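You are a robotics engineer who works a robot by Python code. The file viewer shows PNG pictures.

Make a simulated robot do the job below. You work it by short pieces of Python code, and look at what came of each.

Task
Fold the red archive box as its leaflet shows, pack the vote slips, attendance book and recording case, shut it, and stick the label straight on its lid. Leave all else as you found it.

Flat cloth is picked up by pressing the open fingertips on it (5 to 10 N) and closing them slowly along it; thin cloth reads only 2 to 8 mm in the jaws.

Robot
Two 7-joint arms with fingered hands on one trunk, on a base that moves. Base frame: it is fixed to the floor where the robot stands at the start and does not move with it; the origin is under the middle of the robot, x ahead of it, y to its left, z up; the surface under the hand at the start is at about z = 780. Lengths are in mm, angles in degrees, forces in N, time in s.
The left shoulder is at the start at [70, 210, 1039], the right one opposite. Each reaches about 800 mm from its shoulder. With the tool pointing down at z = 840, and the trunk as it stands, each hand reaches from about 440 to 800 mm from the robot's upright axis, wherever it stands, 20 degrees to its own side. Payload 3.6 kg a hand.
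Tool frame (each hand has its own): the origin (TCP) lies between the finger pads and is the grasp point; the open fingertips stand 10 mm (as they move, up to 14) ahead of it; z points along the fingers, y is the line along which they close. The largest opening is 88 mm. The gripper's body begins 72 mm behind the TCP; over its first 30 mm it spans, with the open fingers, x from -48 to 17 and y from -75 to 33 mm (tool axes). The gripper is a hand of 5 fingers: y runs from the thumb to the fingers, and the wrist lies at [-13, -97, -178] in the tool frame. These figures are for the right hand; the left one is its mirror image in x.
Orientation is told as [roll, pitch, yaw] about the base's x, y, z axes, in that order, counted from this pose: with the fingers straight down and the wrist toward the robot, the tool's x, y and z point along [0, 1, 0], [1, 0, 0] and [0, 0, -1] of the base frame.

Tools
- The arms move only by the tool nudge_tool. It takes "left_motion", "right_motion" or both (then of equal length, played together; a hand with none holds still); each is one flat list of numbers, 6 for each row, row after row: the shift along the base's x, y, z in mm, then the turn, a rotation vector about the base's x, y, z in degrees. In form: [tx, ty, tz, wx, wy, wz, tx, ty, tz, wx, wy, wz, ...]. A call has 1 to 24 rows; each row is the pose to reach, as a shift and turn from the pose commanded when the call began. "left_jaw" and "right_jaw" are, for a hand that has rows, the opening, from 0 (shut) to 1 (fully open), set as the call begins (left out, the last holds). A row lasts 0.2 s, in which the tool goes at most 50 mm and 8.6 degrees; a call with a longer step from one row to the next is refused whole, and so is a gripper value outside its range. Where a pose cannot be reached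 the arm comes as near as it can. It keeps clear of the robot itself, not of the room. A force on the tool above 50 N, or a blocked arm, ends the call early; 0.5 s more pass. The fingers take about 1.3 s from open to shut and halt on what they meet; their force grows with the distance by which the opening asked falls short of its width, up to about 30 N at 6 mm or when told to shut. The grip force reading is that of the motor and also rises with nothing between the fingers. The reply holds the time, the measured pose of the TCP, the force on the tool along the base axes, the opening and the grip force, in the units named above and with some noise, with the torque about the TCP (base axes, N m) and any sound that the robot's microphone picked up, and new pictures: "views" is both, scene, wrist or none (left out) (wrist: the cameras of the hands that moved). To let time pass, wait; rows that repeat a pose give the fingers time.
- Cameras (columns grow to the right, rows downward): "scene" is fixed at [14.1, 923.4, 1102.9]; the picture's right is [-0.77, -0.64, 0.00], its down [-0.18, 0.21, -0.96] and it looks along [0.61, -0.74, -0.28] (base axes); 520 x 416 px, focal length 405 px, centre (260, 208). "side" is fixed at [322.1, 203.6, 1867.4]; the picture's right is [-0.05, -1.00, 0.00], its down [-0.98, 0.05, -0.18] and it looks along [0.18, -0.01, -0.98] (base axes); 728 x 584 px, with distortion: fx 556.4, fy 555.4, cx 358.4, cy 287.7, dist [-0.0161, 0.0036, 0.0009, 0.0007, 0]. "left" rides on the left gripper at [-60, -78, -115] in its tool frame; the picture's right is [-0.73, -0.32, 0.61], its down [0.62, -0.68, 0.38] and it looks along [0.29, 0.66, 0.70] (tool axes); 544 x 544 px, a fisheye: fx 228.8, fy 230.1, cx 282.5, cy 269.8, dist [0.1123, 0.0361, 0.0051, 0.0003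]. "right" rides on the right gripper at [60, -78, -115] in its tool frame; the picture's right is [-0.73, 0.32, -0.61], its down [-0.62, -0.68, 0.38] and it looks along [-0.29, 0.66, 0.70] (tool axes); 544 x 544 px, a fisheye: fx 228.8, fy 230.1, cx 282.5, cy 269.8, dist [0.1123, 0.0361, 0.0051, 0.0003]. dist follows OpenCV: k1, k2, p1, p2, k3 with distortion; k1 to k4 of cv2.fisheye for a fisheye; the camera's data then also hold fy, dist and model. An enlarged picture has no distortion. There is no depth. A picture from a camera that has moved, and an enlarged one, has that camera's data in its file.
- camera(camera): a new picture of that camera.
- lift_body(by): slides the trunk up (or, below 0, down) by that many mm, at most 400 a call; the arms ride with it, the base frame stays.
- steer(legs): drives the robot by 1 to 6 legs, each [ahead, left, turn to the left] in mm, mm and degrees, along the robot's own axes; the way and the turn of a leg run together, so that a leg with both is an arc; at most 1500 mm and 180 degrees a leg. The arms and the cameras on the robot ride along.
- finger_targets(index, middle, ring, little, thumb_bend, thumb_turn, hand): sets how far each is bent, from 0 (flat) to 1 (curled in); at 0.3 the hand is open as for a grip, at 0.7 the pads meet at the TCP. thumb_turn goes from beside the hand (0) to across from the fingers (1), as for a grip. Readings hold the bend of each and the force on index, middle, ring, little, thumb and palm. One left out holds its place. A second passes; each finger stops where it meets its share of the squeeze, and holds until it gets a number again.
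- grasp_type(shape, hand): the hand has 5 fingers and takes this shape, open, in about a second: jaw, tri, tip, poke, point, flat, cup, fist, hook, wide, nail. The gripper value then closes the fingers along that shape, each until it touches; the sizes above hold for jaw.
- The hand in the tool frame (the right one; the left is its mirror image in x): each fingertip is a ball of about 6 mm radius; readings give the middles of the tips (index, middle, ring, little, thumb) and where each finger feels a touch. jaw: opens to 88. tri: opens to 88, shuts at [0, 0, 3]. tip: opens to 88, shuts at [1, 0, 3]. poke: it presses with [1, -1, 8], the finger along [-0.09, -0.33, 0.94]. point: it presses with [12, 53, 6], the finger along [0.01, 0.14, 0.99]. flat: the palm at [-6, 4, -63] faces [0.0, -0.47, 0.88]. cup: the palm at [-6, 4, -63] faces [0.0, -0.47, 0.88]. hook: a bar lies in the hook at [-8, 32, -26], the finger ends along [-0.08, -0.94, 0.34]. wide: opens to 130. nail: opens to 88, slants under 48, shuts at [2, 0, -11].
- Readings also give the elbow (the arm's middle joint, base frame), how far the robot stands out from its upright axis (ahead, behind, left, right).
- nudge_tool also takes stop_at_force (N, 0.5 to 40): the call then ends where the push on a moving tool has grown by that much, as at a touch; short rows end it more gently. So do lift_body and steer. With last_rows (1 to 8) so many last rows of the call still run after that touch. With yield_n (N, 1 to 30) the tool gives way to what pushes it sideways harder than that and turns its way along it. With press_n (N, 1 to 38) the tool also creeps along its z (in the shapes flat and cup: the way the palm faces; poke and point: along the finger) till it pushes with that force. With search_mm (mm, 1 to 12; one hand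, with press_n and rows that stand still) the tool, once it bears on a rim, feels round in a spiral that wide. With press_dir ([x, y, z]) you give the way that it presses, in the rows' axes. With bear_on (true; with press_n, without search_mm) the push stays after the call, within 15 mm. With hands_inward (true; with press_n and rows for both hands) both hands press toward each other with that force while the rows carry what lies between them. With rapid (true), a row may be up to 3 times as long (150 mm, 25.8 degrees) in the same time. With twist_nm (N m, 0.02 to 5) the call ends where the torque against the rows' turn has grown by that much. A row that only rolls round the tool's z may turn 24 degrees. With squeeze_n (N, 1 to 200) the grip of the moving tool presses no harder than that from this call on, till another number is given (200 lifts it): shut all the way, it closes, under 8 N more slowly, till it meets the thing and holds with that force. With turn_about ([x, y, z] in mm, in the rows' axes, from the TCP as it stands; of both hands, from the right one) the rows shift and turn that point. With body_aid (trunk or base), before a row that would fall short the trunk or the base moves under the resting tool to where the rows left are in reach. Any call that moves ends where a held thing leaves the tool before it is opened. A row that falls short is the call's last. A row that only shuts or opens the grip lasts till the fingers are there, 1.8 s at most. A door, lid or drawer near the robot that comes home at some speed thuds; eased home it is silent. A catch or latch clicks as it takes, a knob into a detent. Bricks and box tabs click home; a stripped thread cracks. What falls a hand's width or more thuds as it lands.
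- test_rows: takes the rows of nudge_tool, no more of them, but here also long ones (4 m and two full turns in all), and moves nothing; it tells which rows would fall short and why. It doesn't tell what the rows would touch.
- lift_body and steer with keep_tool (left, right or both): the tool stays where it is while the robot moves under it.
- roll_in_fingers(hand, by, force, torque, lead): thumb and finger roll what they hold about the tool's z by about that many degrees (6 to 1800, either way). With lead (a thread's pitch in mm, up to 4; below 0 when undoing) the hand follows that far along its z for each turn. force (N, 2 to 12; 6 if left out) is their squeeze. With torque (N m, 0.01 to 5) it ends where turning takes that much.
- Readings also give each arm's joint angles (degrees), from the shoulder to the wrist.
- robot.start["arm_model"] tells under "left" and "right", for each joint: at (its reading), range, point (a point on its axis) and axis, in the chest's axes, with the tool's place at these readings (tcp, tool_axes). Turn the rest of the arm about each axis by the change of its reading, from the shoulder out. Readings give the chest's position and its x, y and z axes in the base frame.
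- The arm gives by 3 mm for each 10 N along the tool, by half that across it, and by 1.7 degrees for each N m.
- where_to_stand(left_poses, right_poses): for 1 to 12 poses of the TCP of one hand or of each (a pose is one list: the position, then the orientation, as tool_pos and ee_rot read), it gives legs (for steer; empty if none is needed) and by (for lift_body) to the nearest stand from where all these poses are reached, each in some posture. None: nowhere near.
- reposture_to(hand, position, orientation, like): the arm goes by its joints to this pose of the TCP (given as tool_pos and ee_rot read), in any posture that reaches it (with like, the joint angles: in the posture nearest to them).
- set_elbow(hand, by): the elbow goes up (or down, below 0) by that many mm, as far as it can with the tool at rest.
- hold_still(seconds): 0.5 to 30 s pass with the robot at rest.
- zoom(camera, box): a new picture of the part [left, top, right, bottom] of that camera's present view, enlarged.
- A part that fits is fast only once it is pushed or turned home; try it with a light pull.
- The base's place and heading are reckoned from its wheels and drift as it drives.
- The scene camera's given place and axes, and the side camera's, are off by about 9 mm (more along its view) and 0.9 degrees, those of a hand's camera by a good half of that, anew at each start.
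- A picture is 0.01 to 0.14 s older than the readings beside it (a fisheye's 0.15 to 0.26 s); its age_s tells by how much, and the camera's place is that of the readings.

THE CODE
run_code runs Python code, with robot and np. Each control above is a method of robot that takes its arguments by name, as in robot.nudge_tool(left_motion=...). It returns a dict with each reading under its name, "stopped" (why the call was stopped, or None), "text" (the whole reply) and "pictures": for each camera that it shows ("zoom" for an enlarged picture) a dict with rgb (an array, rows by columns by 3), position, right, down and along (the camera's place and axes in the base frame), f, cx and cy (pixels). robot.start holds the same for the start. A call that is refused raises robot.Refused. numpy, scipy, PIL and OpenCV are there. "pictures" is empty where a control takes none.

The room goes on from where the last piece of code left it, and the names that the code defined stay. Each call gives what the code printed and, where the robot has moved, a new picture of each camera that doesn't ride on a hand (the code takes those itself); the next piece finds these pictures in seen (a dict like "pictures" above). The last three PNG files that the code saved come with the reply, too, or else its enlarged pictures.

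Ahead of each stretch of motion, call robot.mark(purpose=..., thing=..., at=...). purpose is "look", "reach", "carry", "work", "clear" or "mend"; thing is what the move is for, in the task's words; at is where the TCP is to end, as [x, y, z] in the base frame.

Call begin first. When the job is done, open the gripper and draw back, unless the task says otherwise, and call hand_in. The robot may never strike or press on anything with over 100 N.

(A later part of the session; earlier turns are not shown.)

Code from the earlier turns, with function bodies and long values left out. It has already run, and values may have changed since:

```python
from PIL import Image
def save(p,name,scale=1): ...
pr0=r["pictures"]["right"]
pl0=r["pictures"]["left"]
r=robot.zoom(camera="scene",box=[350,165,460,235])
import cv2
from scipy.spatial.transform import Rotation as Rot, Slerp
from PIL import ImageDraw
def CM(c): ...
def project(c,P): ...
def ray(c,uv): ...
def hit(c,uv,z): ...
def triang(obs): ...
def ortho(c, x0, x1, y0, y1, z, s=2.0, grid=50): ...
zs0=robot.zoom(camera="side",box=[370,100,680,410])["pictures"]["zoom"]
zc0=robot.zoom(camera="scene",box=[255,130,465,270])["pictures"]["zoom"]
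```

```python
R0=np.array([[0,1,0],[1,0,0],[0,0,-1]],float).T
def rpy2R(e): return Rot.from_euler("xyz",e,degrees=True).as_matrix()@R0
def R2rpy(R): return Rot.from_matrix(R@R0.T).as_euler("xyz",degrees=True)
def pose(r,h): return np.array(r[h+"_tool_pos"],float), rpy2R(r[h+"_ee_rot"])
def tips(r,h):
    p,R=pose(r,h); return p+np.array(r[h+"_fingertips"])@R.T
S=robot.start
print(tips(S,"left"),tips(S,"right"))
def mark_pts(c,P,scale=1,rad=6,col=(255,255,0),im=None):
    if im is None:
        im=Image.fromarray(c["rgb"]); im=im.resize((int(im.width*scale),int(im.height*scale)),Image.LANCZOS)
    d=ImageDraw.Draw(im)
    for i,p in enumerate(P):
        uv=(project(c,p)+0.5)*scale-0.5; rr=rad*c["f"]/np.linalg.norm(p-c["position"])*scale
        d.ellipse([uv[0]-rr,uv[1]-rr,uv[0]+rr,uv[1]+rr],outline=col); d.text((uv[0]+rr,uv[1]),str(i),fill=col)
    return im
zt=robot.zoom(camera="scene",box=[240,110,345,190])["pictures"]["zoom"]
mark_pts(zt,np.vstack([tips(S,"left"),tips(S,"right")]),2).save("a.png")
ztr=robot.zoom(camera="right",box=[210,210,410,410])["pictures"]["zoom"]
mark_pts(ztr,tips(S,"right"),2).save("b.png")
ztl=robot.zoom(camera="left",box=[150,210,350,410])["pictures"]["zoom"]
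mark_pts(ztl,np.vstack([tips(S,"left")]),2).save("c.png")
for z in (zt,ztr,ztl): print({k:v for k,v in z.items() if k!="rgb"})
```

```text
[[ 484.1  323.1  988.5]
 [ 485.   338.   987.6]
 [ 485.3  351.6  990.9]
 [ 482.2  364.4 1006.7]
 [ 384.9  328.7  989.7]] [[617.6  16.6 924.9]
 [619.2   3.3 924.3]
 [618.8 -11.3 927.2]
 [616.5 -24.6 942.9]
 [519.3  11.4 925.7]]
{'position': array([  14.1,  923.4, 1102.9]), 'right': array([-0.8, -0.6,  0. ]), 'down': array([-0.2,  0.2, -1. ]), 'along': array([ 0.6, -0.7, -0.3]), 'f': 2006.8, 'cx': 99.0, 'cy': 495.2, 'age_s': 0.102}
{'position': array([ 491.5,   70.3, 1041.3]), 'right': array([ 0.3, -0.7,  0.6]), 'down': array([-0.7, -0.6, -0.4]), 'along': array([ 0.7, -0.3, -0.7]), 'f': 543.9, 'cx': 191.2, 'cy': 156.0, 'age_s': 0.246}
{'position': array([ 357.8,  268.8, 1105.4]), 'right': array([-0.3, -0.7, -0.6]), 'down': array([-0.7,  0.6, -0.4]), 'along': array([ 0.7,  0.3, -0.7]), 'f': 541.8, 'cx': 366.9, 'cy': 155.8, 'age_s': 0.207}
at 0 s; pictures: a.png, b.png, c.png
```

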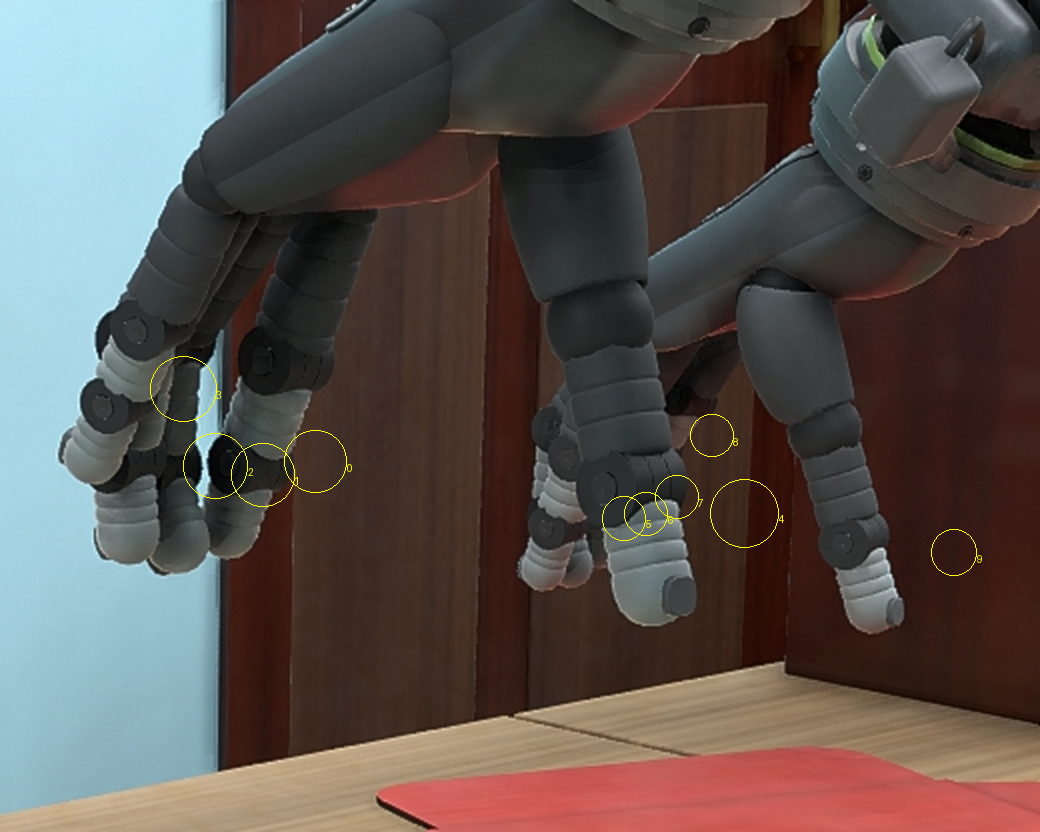

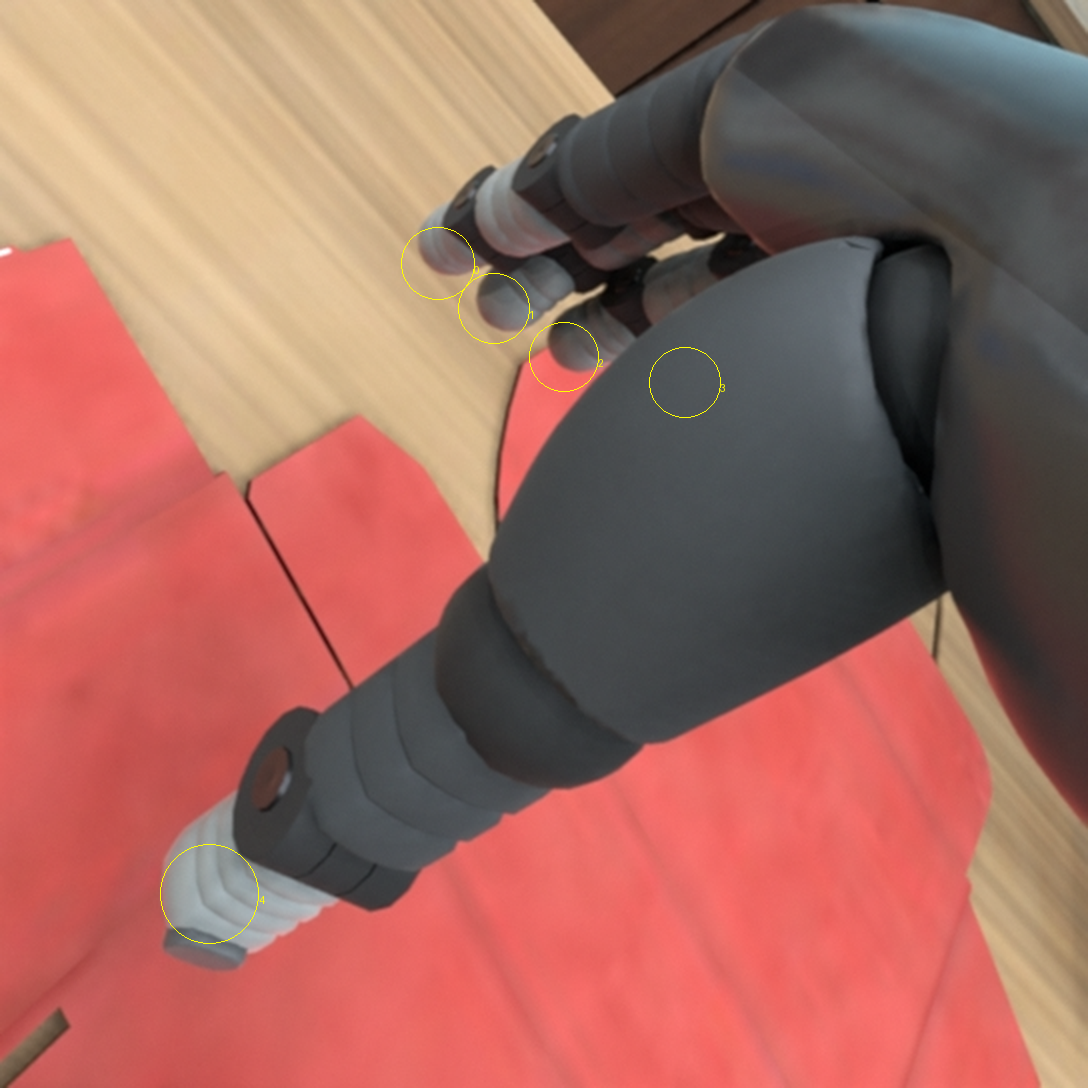

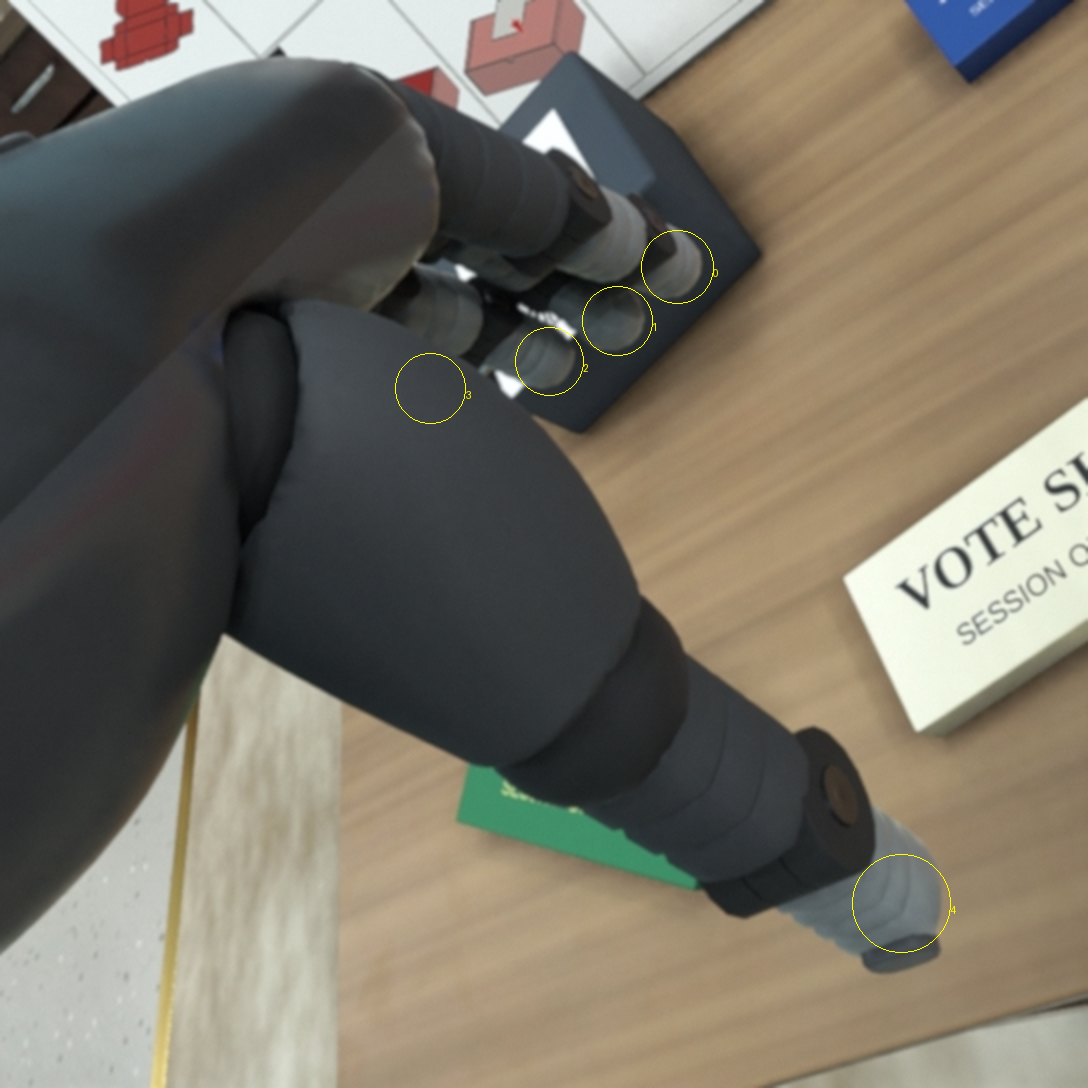

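```python
zs1=robot.zoom(camera="side",box=[90,130,450,390])["pictures"]["zoom"]
zc1=robot.zoom(camera="scene",box=[70,170,330,378])["pictures"]["zoom"]
save(zs1,"a.png",2); save(zc1,"b.png",2)
zl1=robot.zoom(camera="left",box=[290,120,544,374])["pictures"]["zoom"]; save(zl1,"c.png",2)
```

```text
at 0 s; pictures: a.png, b.png, c.png
```

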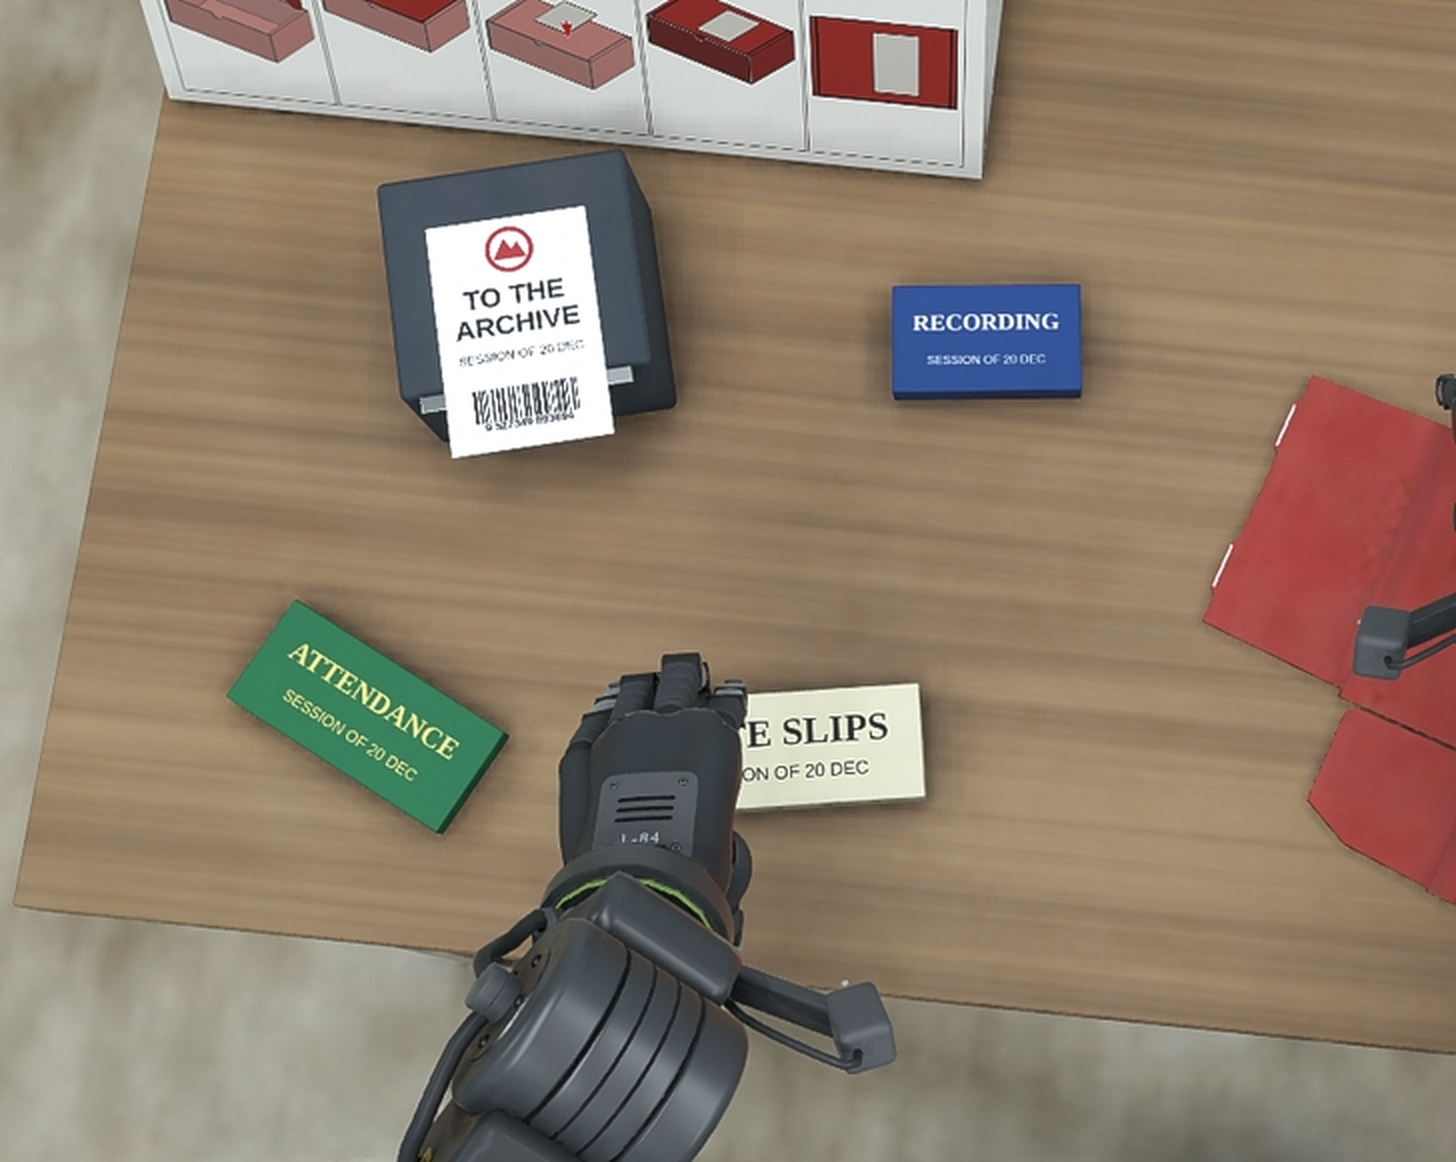

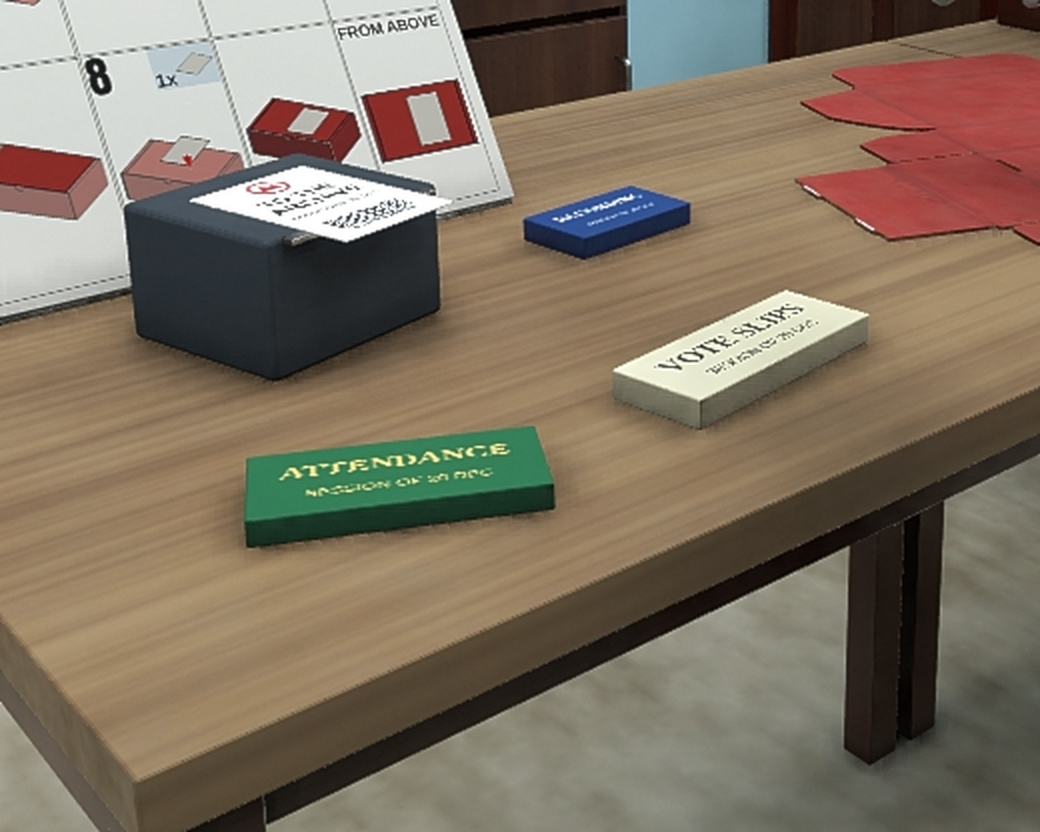

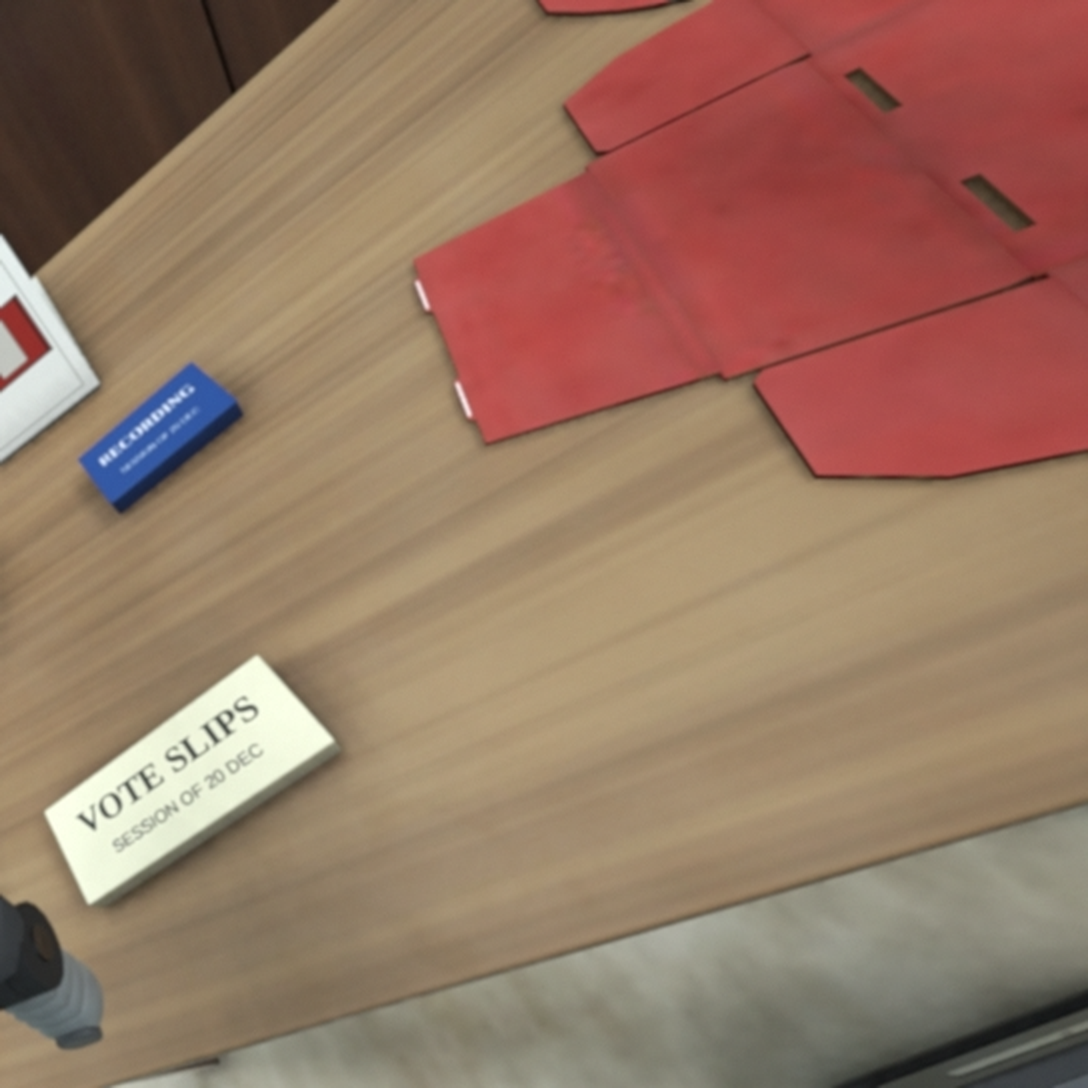

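```python
from scipy.optimize import least_squares
CAMS=["side","scene","left","right"]
COR={k:np.zeros(6) for k in CAMS}
def fix(c,name,cor=None):
    x=COR[name] if cor is None else cor
    M=CM(c); d=dict(c)
    d["position"]=np.array(c["position"])+x[:3]@M
    M2=Rot.from_rotvec(np.radians(x[3:])).as_matrix().T@M
    d["right"],d["down"],d["along"]=M2
    return d
OBS=[]  # (cam name, pic, uv, id or known xyz, sigma px)
def ob(name,c,uv,pid,scale=1,sig=1.5):
    OBS.append((name,{k:v for k,v in c.items() if k!="rgb"},(np.array(uv,float)+0.5)/scale-0.5,pid,sig/scale))
def obo(name,c,uv,pid,sig=1.0):
    P=np.array([900-uv[1]/1.8,200-uv[0]/1.8,783]); ob(name,c,project(c,P),pid,1,sig)
TL,TR=tips(S,"left"),tips(S,"right")
for i,uv in {0:(235,531),1:(180,546),2:(128,535),3:(92,456),4:(650,590)}.items(): ob("scene",zt,uv,TL[i],2,4)
for i,uv in {0:(542,570),1:(572,567),4:(871,610)}.items(): ob("scene",zt,uv,TR[i],2,3)
for i,uv in {0:(448,245),1:(506,301),2:(576,342),4:(210,892)}.items(): ob("right",ztr,uv,TR[i],2,7)
for i,uv in {0:(672,258),1:(616,318),2:(546,358),4:(893,893)}.items(): ob("left",ztl,uv,TL[i],2,7)
B={"bFL":dict(side=(358,750),scene=(290,768),right=(381,768)),"bFR":dict(side=(729,943),scene=(643,953)),
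"bWLf":dict(side=(120,613),scene=(68,638),right=(138,627)),"bWLb":dict(side=(234,390),scene=(180,421),right=(254,401)),
"bDL":dict(side=(553,155),scene=(482,191)),"bDR":dict(side=(1098,439),scene=(993,460),right=(1138,447)),
"bWRf":dict(side=(975,1055),scene=(872,1052)),"bDRr":dict(side=(905,574),scene=(806,596),right=(945,591)),
"bEFL":dict(side=(202,778),scene=(148,802),right=(222,797)),"bBL":dict(scene=(415,527)),"bBR":dict(scene=(762,713),right=(893,712))}
for k,d in B.items():
    for n,uv in d.items(): obo(n,{"side":zs0,"scene":zc0,"right":pr0}[n],uv,k,{"side":0.8,"scene":1.2,"right":0.7}[n])
for k,uv in {"bFL":(1047,275),"bWLf":(487,441),"bWLb":(415,262),"bEFL":(816,475),"bBL":(810,56),"rBR":(192,364),"rBL":(80,460),"rFL":(116,502),"rFR":(238,402),"vBR":(258,656),"vFR":(338,744),"vBL":(46,813),"vFL":(88,903),"lf":(99,384)}.items(): ob("left",zl1,uv,k,2,2)
for k,uv in {"rBL":(892,286),"rBR":(1080,284),"rFL":(893,392),"rFR":(1082,390),"vBR":(919,684),"vFR":(925,796),"aBL":(295,600),"aFL":(227,696),"aFR":(438,831),"aBR":(503,732),"LBL":(426,229),"LBR":(585,206),"LFL":(452,458),"LFR":(614,433),"tFL":(15,906),"lf":(983,179)}.items(): ob("side",zs1,uv,k,2,1.5)
for k,uv in {"rBL":(524,218),"rBR":(631,186),"rFL":(584,238),"rFR":(691,203),"vBR":(787,291),"vFR":(869,314),"vBL":(613,372),"vFL":(700,401),"aBL":(246,458),"aFL":(245,522),"aFR":(554,484),"aBR":(536,425),"LBL":(190,200),"LBR":(304,166),"LFL":(348,241),"LFR":(452,201),"tFL":(135,782),"lf":(513,198)}.items(): ob("scene",zc1,uv,k,2,1.5)
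for k,uv in {"rBL":(257,264),"rBR":(351,348),"rFL":(191,288),"rFR":(294,381),"lf":(358,288)}.items(): ob("right",pr0,uv,k,2,2)
ZT_PRIOR=[780,3]
def solveBA(verbose=True):
    ids=sorted({o[3] for o in OBS if isinstance(o[3],str)})
    P0=[]
    for k in ids:
        oo=[(fix(o[1],o[0]),o[2]) for o in OBS if isinstance(o[3],str) and o[3]==k]
        P0.append(triang(oo) if len(oo)>1 else hit(*oo[0],783))
    x0=np.r_[np.concatenate([COR[k] for k in CAMS]),780,np.ravel(P0)]
    def res(x):
        out=[]; P=dict(zip(ids,x[25:].reshape(-1,3)))
        for n,c,uv,pid,sg in OBS:
            i=CAMS.index(n); cc=fix(c,n,x[6*i:6*i+6])
            out+=list((project(cc,P[pid] if isinstance(pid,str) else pid)-uv)/sg)
        for i,n in enumerate(CAMS):
            s=1 if i<2 else 0.55
            out+=list(x[6*i:6*i+6]/(np.array([6,6,10,.7,.7,.7])*s))
        out.append((x[24]-ZT_PRIOR[0])/ZT_PRIOR[1])
        for k in ids:
            if k[0]=="b": out.append((P[k][2]-x[24]-3)/0.5)
            if k[0]=="t": out.append((P[k][2]-x[24])/0.5)
        return np.array(out)
    s=least_squares(res,x0,loss="soft_l1",f_scale=2)
    for i,n in enumerate(CAMS): COR[n]=s.x[6*i:6*i+6]
    P=dict(zip(ids,s.x[25:].reshape(-1,3)))
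    if verbose:
        for n in CAMS: print(n,np.round(COR[n],2).tolist())
        print("zt",s.x[24]); rr=res(s.x)[:2*len(OBS)].reshape(-1,2); print("rms",np.sqrt((rr**2).mean()))
        for o,e in zip(OBS,rr):
            if np.abs(e).max()>2: print("  big",o[0],o[3],e)
    return P
PT=solveBA()
for k,v in PT.items(): print(k,v)
```

```text
side [8.15, 1.45, 0.46, -0.39, 0.3, -0.27]
scene [5.06, -11.49, -2.82, 0.09, 0.86, -0.19]
left [-0.04, -0.04, -1.8, -0.16, 0.15, -0.69]
right [-0.72, 2.54, 4.04, 0.07, -0.2, -0.17]
zt 781.8230632392807
rms 0.5430649688060667
  big scene bEFL [-2.3 -0.2]
LBL [741.2 482.7 858.6]
LBR [749.1 407.1 858.5]
LFL [627.6 470.1 858.3]
LFR [637.1 395.5 858. ]
aBL [579.1 564.4 795.2]
aBR [508.  462.6 795.4]
aFL [532.8 596.6 794.6]
aFR [462.2 494.8 794. ]
bBL [611.5 -82.2 784.8]
bBR [ 505.7 -289.2  784.8]
bDL [ 803.3 -118.6  784.9]
bDR [ 648.9 -421.9  784.8]
bDRr [ 572.5 -315.4  784.9]
bEFL [458.3  74.6 784.8]
bFL [474.2 -11.9 784.8]
bFR [ 367.8 -218.8  784.8]
bWLb [672.6  57.6 784.9]
bWLf [550.  120.2 784.9]
bWRf [ 306.9 -356.   784.8]
lf [785.5 219.4 786.9]
rBL [725.4 266.4 797. ]
rBR [722.  173.1 797.1]
rFL [670.8 267.7 796.7]
rFR [667.  175.  797.4]
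tFL [437.2 702.2 781.6]
vBL [519.4 400.2 796.9]
vBR [521.9 261.  797.6]
vFL [465.3 398.9 797.4]
vFR [466.6 260.1 797.5]
at 0 s; pictures: none, as the robot has not moved
```

```python
def frame(cx,cy,yaw,z=781.5):
    a=np.radians(yaw); v=np.array([np.cos(a),np.sin(a),0]); u=np.array([np.sin(a),-np.cos(a),0])
    T=np.eye(4); T[:3,0]=u; T[:3,1]=v; T[:3,2]=[0,0,1]; T[:3,3]=[cx,cy,z]; return T
def tf(T,p): p=np.asarray(p,float); return p@T[:3,:3].T+T[:3,3]
def itf(T,p): p=np.asarray(p,float); return (p-T[:3,3])@T[:3,:3]
def orthoF(c,T,u0,u1,v0,v1,h,s=2.0,grid=20,contrast=False):
    us=np.arange(u0,u1,1/s); vs=np.arange(v1,v0,-1/s)
    V,U=np.meshgrid(vs,us,indexing="ij"); P=tf(T,np.stack([U,V,np.full_like(U,h)],-1))
    uv=project(c,P).astype(np.float32)
    a=cv2.remap(c["rgb"],uv[...,0],uv[...,1],cv2.INTER_CUBIC)
    if contrast:
        g=a[...,0].astype(np.float32); g=cv2.GaussianBlur(g,(0,0),1)-cv2.GaussianBlur(g,(0,0),12)
        a=np.clip(a.astype(np.float32)+4*g[...,None],0,255).astype(np.uint8)
    im=Image.fromarray(a); d=ImageDraw.Draw(im)
    for v in np.arange(np.ceil(v0/grid)*grid,v1,grid):
        d.text((2,(v1-v)*s-5),str(int(v)),fill=(255,255,0))
        for u in np.arange(np.ceil(u0/grid)*grid,u1,grid):
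            x,y=(u-u0)*s,(v1-v)*s; d.line([x-2,y,x+2,y],fill=(0,255,255)); d.line([x,y-2,x,y+2],fill=(0,255,255))
    for u in np.arange(np.ceil(u0/grid)*grid,u1,grid): d.text(((u-u0)*s-8,2),str(int(u)),fill=(255,255,0))
    return im
cen=(PT["bFL"]+PT["bFR"]+PT["bBL"]+PT["bBR"])/4
du=PT["bFR"]-PT["bFL"]; yaw=np.degrees(np.arctan2(du[0],-du[1])); print(cen,yaw)
TB=frame(cen[0],cen[1],yaw,781.8)
for k in PT:
    if k[0]=="b": print(k,itf(TB,PT[k]))
orthoF(fix(zs0,"side"),TB,-290,290,-170,390,3,2.2,contrast=True).save("a.png")
zr=robot.zoom(camera="right",box=[70,230,330,500])["pictures"]["zoom"]
orthoF(fix(zr,"right"),TB,-290,-60,-170,170,3,4,10,contrast=True).save("b.png")
zs2=robot.zoom(camera="side",box=[470,110,660,262])["pictures"]["zoom"]
orthoF(fix(zs2,"side"),TB,-200,200,130,390,3,3.5,10,contrast=True).save("c.png")
```

```text
[ 489.8 -150.5  784.8] -27.224394325708253
bBL [-116.4   77.     3. ]
bBR [116.   77.5   3. ]
bDL [-171.9  264.2    3.1]
bDR [168.6 265.6   3. ]
bDRr [108.8 149.    3.1]
bEFL [-185.7 -131.     3. ]
bFL [-116.1  -77.3    3. ]
bFR [116.5 -77.3   3. ]
bWLb [-268.7   67.3    3.1]
bWLf [-268.2  -70.3    3.1]
bWRf [266.4 -68.6   3. ]
at 0 s; pictures: a.png, b.png, c.png
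```

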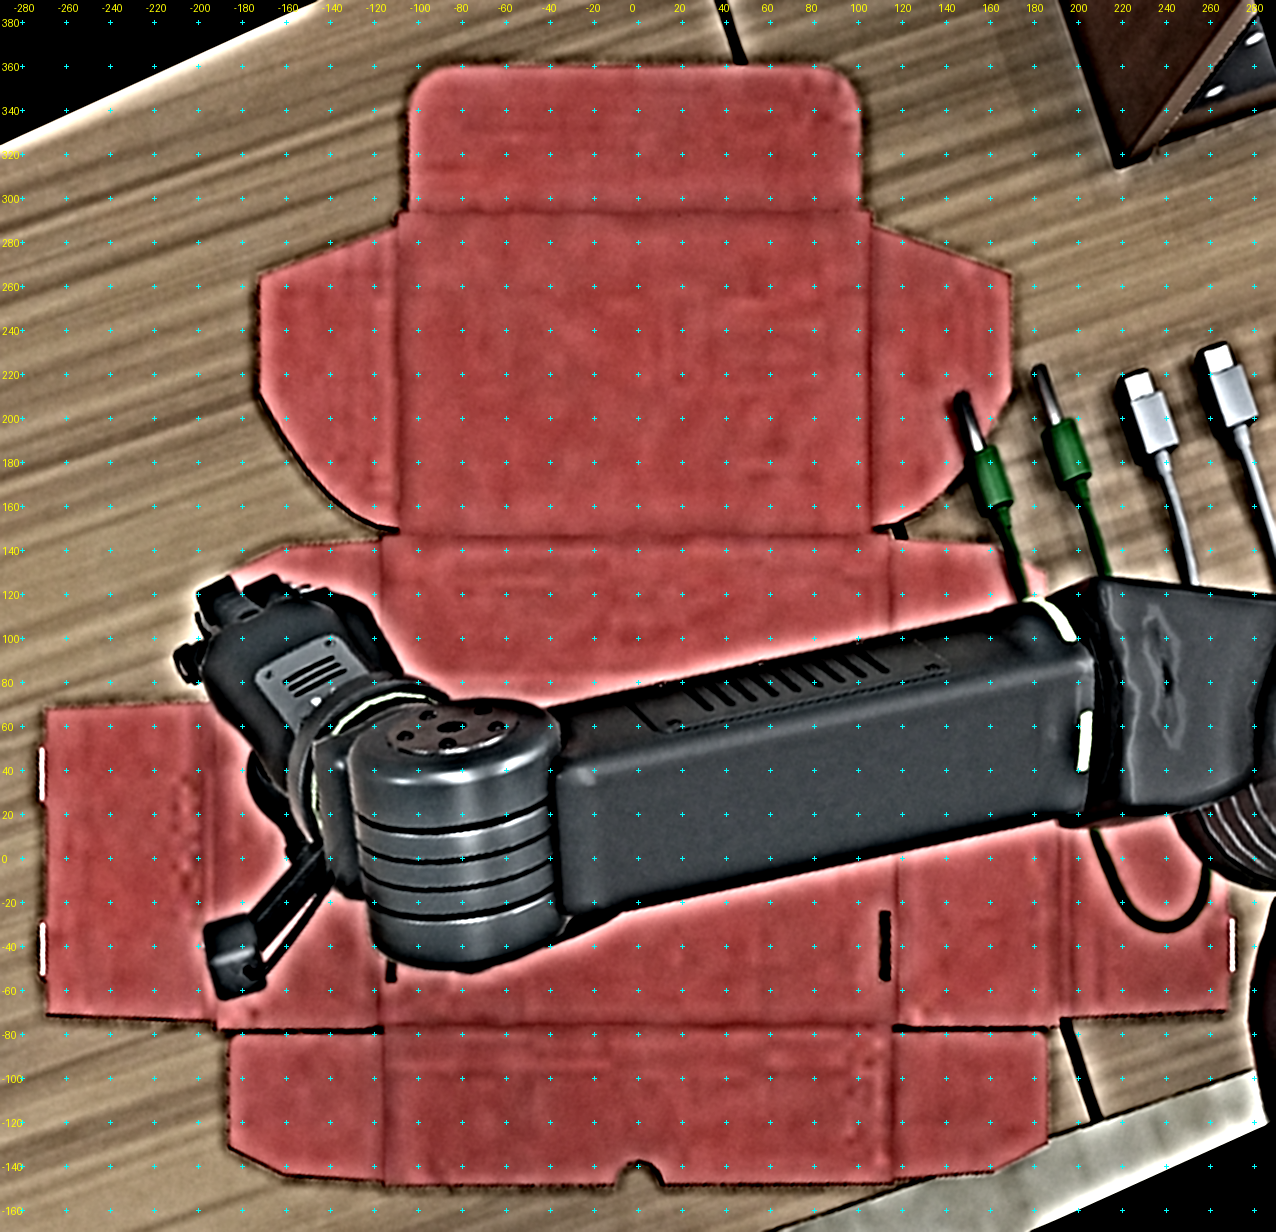

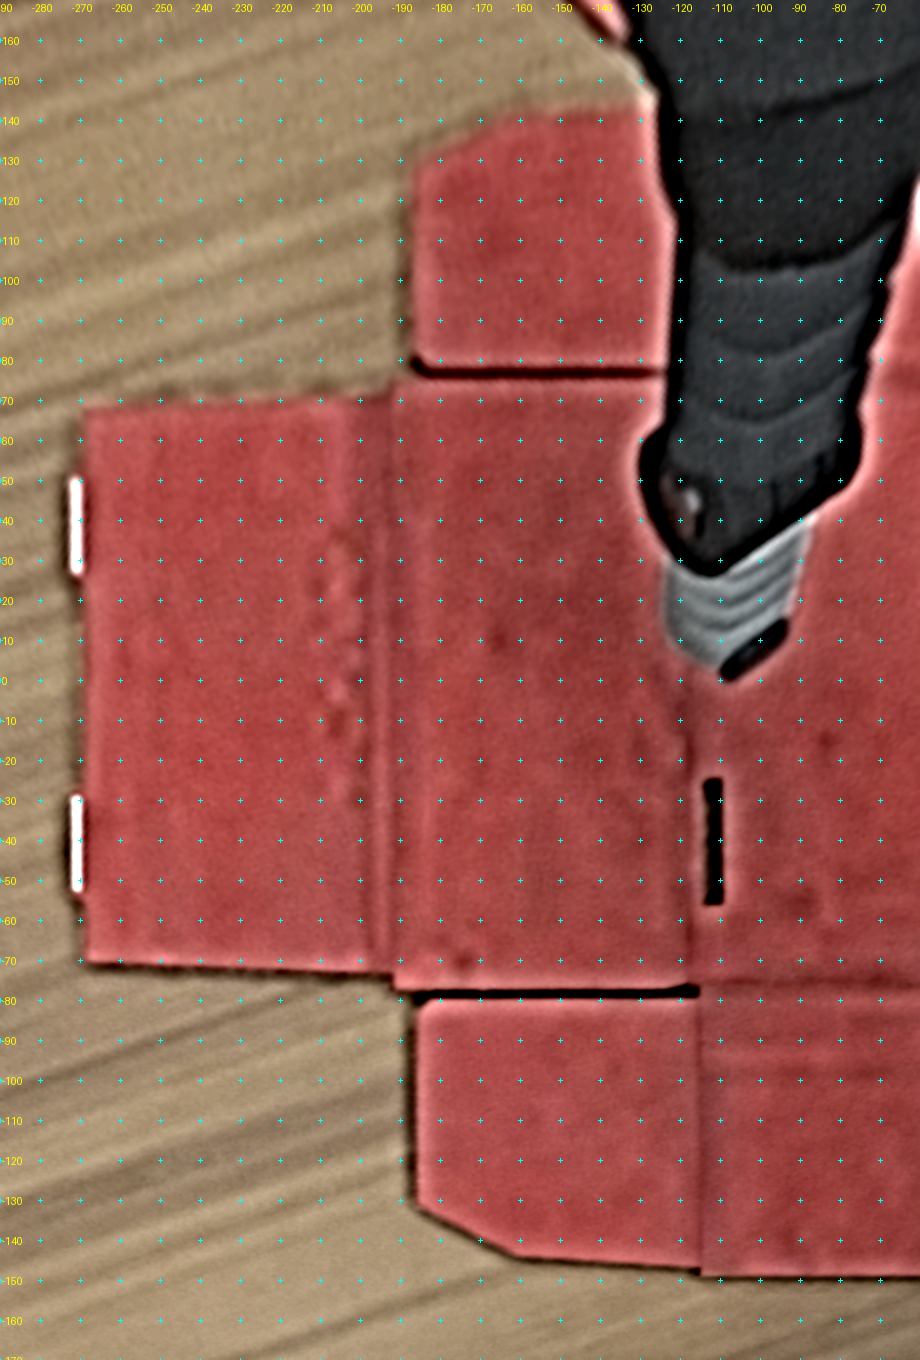

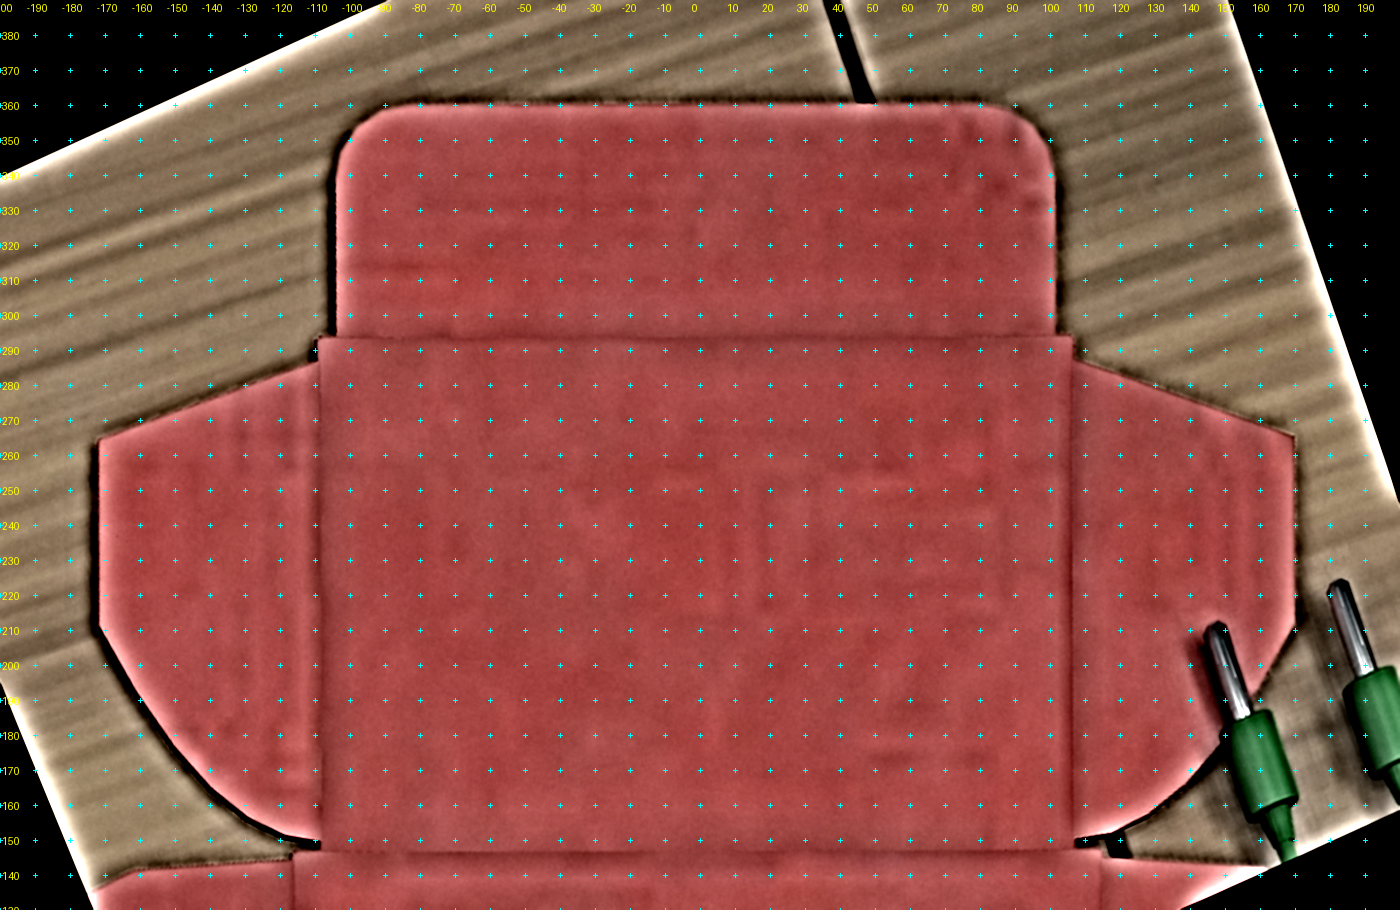

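```python
AM=S["arm_model"]
def fk(h,q,chest=np.array([1.9,1.5,1038.7]),full=False):
    m=AM[h]; R=np.eye(3); t=np.zeros(3); pts=[]; axs=[]
    for i in range(7):
        p=np.array(m["point"][i]); a=np.array(m["axis"][i]); a=a/np.linalg.norm(a)
        pts.append(R@p+t+chest); axs.append(R@a)
        th=np.radians(q[i]-m["at"][i]); K=np.array([[0,-a[2],a[1]],[a[2],0,-a[0]],[-a[1],a[0],0]])
        Ri=np.eye(3)+np.sin(th)*K+(1-np.cos(th))*K@K
        t=R@(p-Ri@p)+t; R=R@Ri
    P=R@np.array(m["tcp"])+t+chest; RR=R@np.array(m["tool_axes"]).T
    return (P,RR,np.array(pts),np.array(axs)) if full else (P,RR)
def ik(h,P,R,q0,chest=np.array([1.9,1.5,1038.7]),it=60,null=0.3):
    lim=np.array(AM[h]["range"]); mid=lim.mean(1); half=(lim[:,1]-lim[:,0])/2; q=np.array(q0,float)
    for k in range(it):
        p,r,pts,axs=fk(h,q,chest,True)
        e=np.r_[(P-p)/300,Rot.from_matrix(R@r.T).as_rotvec()]
        J=np.vstack([np.cross(axs,p-pts).T/300,axs.T])
        Ji=J.T@np.linalg.inv(J@J.T+1e-3*np.eye(6))
        s=(q-mid)/half; g=-(s**7*3+0.1*s)*(null if k<it-8 else 0)
        dq=Ji@e+(np.eye(7)-Ji@J)@g; dq*=min(1,0.3/np.abs(dq).max()) if np.abs(dq).max()>0 else 1
        q=np.clip(q+np.degrees(dq),lim[:,0],lim[:,1])
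    p,r,pts,axs=fk(h,q,chest,True)
    return q,np.linalg.norm(P-p),np.degrees(Rot.from_matrix(R@r.T).magnitude()),np.minimum(q-lim[:,0],lim[:,1]-q).min(),pts[3]
for h in ("left","right"): print(fk(h,S[h+"_joint angles"])[0],S[h+"_tool_pos"])
def RZ(a): return Rot.from_euler("z",a,degrees=True).as_matrix()
def RX(a): return Rot.from_euler("x",a,degrees=True).as_matrix()
def RY(a): return Rot.from_euler("y",a,degrees=True).as_matrix()
def ori(yaw=0,pitch=0,roll=0): return rpy2R([roll,pitch,yaw])
tests=[("left","front nail",[410,30,790],ori(0,-15)),("left","front nail y-30",[410,30,790],ori(-30,-15)),("left","front over",[520,30,840],ori(0,30)),
("left","wing nail",[570,220,790],ori(-90,-20)),("left","wing nail -70",[570,220,790],ori(-70,-20)),("left","wing pinch",[540,80,810],ori(-90,0)),("left","wing top",[540,80,940],ori(-90,0)),
("right","wing nail",[540,-290,790],ori(90,-20)),("right","wing pinch",[540,-150,810],ori(90,0)),("right","hold",[540,-110,790],ori(60,0)),("right","drag0",[490,-200,790],ori(33,0)),
("left","tuck edge",[880,0,790],ori(0,15)),("left","tuck top",[615,0,1060],ori(0,0)),("left","dust edge",[800,100,790],ori(0,15))]
for dz in (0,100,200):
    print("trunk",dz)
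    for h,n,P,R in tests:
        q,e,er,mg,el=ik(h,np.array(P,float),R,S[h+"_joint angles"],np.array([1.9,1.5,1038.7+dz]),it=100)
        print("  ",h,n,np.round(q),"err %.1f %.1f margin %.0f"%(e,er,mg),np.round(el))
```

```text
[431.9 328.1 992.7] [435.2, 328.6, 991.0]
[565.5  10.  928.9] [568.9, 11.6, 927.1]
trunk 0
   left front nail [-66. 147.  52. 139.  32. -81. 137.] err 96.0 16.9 margin 0 [ 323.  358. 1133.]
   left front nail y-30 [-66. 147.  45. 139.  12. -60. 115.] err 44.3 5.9 margin 0 [ 323.  360. 1130.]
   left front over [-66. 147.  63.  88. 104. -67.  64.] err 114.5 15.6 margin 0 [ 322.  356. 1138.]
   left wing nail [ -66.  134.   53.   67.  164.  -63. -105.] err 140.6 20.5 margin 0 [ 288.  413. 1118.]
   left wing nail -70 [-66. 126.  52.  83. 164. -39. -94.] err 115.5 17.2 margin 0 [ 258.  445. 1105.]
   left wing pinch [-66. 147.  51.  84. 151. -43. -71.] err 61.6 6.7 margin 0 [ 323.  359. 1133.]
   left wing top [-65. 147.  65.  82. 143. -60. -58.] err 1.9 0.3 margin 0 [ 320.  355. 1143.]
   right wing nail [  55.   33.  -21.   20.  -56.   80. -172.] err 113.6 126.1 margin 0 [ 302. -368.  913.]
   right wing pinch [  67.   37.  -61.   77.  -80.   79. -172.] err 36.6 64.9 margin 0 [ 314. -376.  952.]
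   right hold [  81.   46.  -90.   97.  -91.   48. -172.] err 10.9 19.1 margin 0 [ 302. -409. 1001.]
   right drag0 [  89.   65. -102.  118. -115.   45. -150.] err 0.0 0.0 margin 22 [ 224. -476. 1029.]
   left tuck edge [-66. 147.  55.  24. 120. -51.  31.] err 534.1 50.4 margin 0 [ 323.  358. 1135.]
   left tuck top [-57. 147.  75.  78.  90. -73.  64.] err 161.1 19.1 margin 0 [ 301.  354. 1183.]
   left dust edge [-66. 147.  49.  41. 119. -48.  29.] err 335.5 32.4 margin 0 [ 323.  359. 1132.]
trunk 100
   left front nail [-66. 147.  41. 134.  17. -81. 148.] err 193.3 24.1 margin 0 [ 322.  362. 1229.]
   left front nail y-30 [-66. 147.  34. 133.  -6. -67. 128.] err 164.5 19.9 margin 0 [ 322.  364. 1226.]
   left front over [-66. 147.  53.  89.  99. -53.  68.] err 164.4 20.8 margin 0 [ 323.  358. 1234.]
   left wing nail [ -66.  135.   51.   67.  164.  -57. -115.] err 233.0 30.9 margin 0 [ 289.  412. 1218.]
   left wing nail -70 [ -66.  125.   53.   84.  164.  -32. -107.] err 230.9 31.6 margin 0 [ 255.  448. 1204.]
   left wing pinch [-66. 147.  44.  83. 159. -33. -83.] err 150.5 15.4 margin 0 [ 323.  360. 1230.]
   left wing top [-66. 147.  54.  84. 149. -47. -68.] err 40.6 4.5 margin 0 [ 323.  358. 1234.]
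   right wing nail [  58.   27.  -26.    2.  -60.   81. -172.] err 96.1 138.7 margin 0 [ 320. -336. 1012.]
   right wing pinch [  59.   33.  -61.   68.  -84.   73. -172.] err 42.5 75.2 margin 0 [ 308. -355. 1009.]
   right hold [  76.   41. -100.   89.  -91.   34. -172.] err 13.6 23.9 margin 0 [ 309. -392. 1072.]
   right drag0 [  76.   60. -105.  110. -130.   34. -143.] err 0.0 0.0 margin 29 [ 239. -463. 1089.]
   left tuck edge [-66. 147.  50.  30. 119. -40.  36.] err 569.4 52.5 margin 0 [ 323.  359. 1233.]
   left tuck top [-66. 147.  73.  85.  78. -69.  73.] err 145.0 17.0 margin 0 [ 321.  354. 1243.]
   left dust edge [-66. 147.  43.  46. 118. -36.  34.] err 375.7 35.1 margin 0 [ 323.  361. 1230.]
trunk 200
   left front nail [-66. 147.  35. 129.   5. -81. 153.] err 302.3 29.6 margin 0 [ 322.  364. 1327.]
   left front nail y-30 [-66. 147.  28. 129. -18. -77. 135.] err 296.0 34.1 margin 0 [ 321.  366. 1324.]
   left front over [-66. 147.  45.  88.  93. -41.  75.] err 239.9 27.9 margin 0 [ 323.  360. 1330.]
   left wing nail [ -66.  135.   50.   69.  164.  -49. -124.] err 333.1 41.5 margin 0 [ 288.  413. 1317.]
   left wing nail -70 [-66. 147.  14.  70.  60.  51.  28.] err 270.6 25.3 margin 0 [ 319.  371. 1321.]
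   left wing pinch [-66. 147.  45.  83. 158. -25. -89.] err 261.4 25.3 margin 0 [ 323.  360. 1330.]
   left wing top [-66. 147.  46.  83. 157. -36. -80.] err 121.4 12.6 margin 0 [ 323.  360. 1331.]
   right wing nail [  44.   28.  -30.   19.  -61.   78. -172.] err 88.2 134.2 margin 0 [ 282. -341. 1058.]
   right wing pinch [  54.   21.  -59.   42.  -86.   69. -172.] err 53.0 94.0 margin 0 [ 317. -298. 1078.]
   right hold [  88.   20. -147.   75. -143.  -10. -118.] err 15.8 1.8 margin 0 [ 363. -298. 1206.]
   right drag0 [  59.   53. -100.   96. -142.   26. -141.] err 0.0 0.0 margin 22 [ 245. -438. 1129.]
   left tuck edge [-66. 147.  45.  36. 115. -29.  44.] err 617.9 55.6 margin 0 [ 323.  360. 1330.]
   left tuck top [-66. 147.  65.  90.  69. -60.  84.] err 164.8 18.6 margin 0 [ 322.  355. 1339.]
   left dust edge [-66. 147.  39.  45. 116. -27.  38.] err 475.3 43.3 margin 0 [ 322.  362. 1328.]
at 0 s; pictures: none, as the robot has not moved
```

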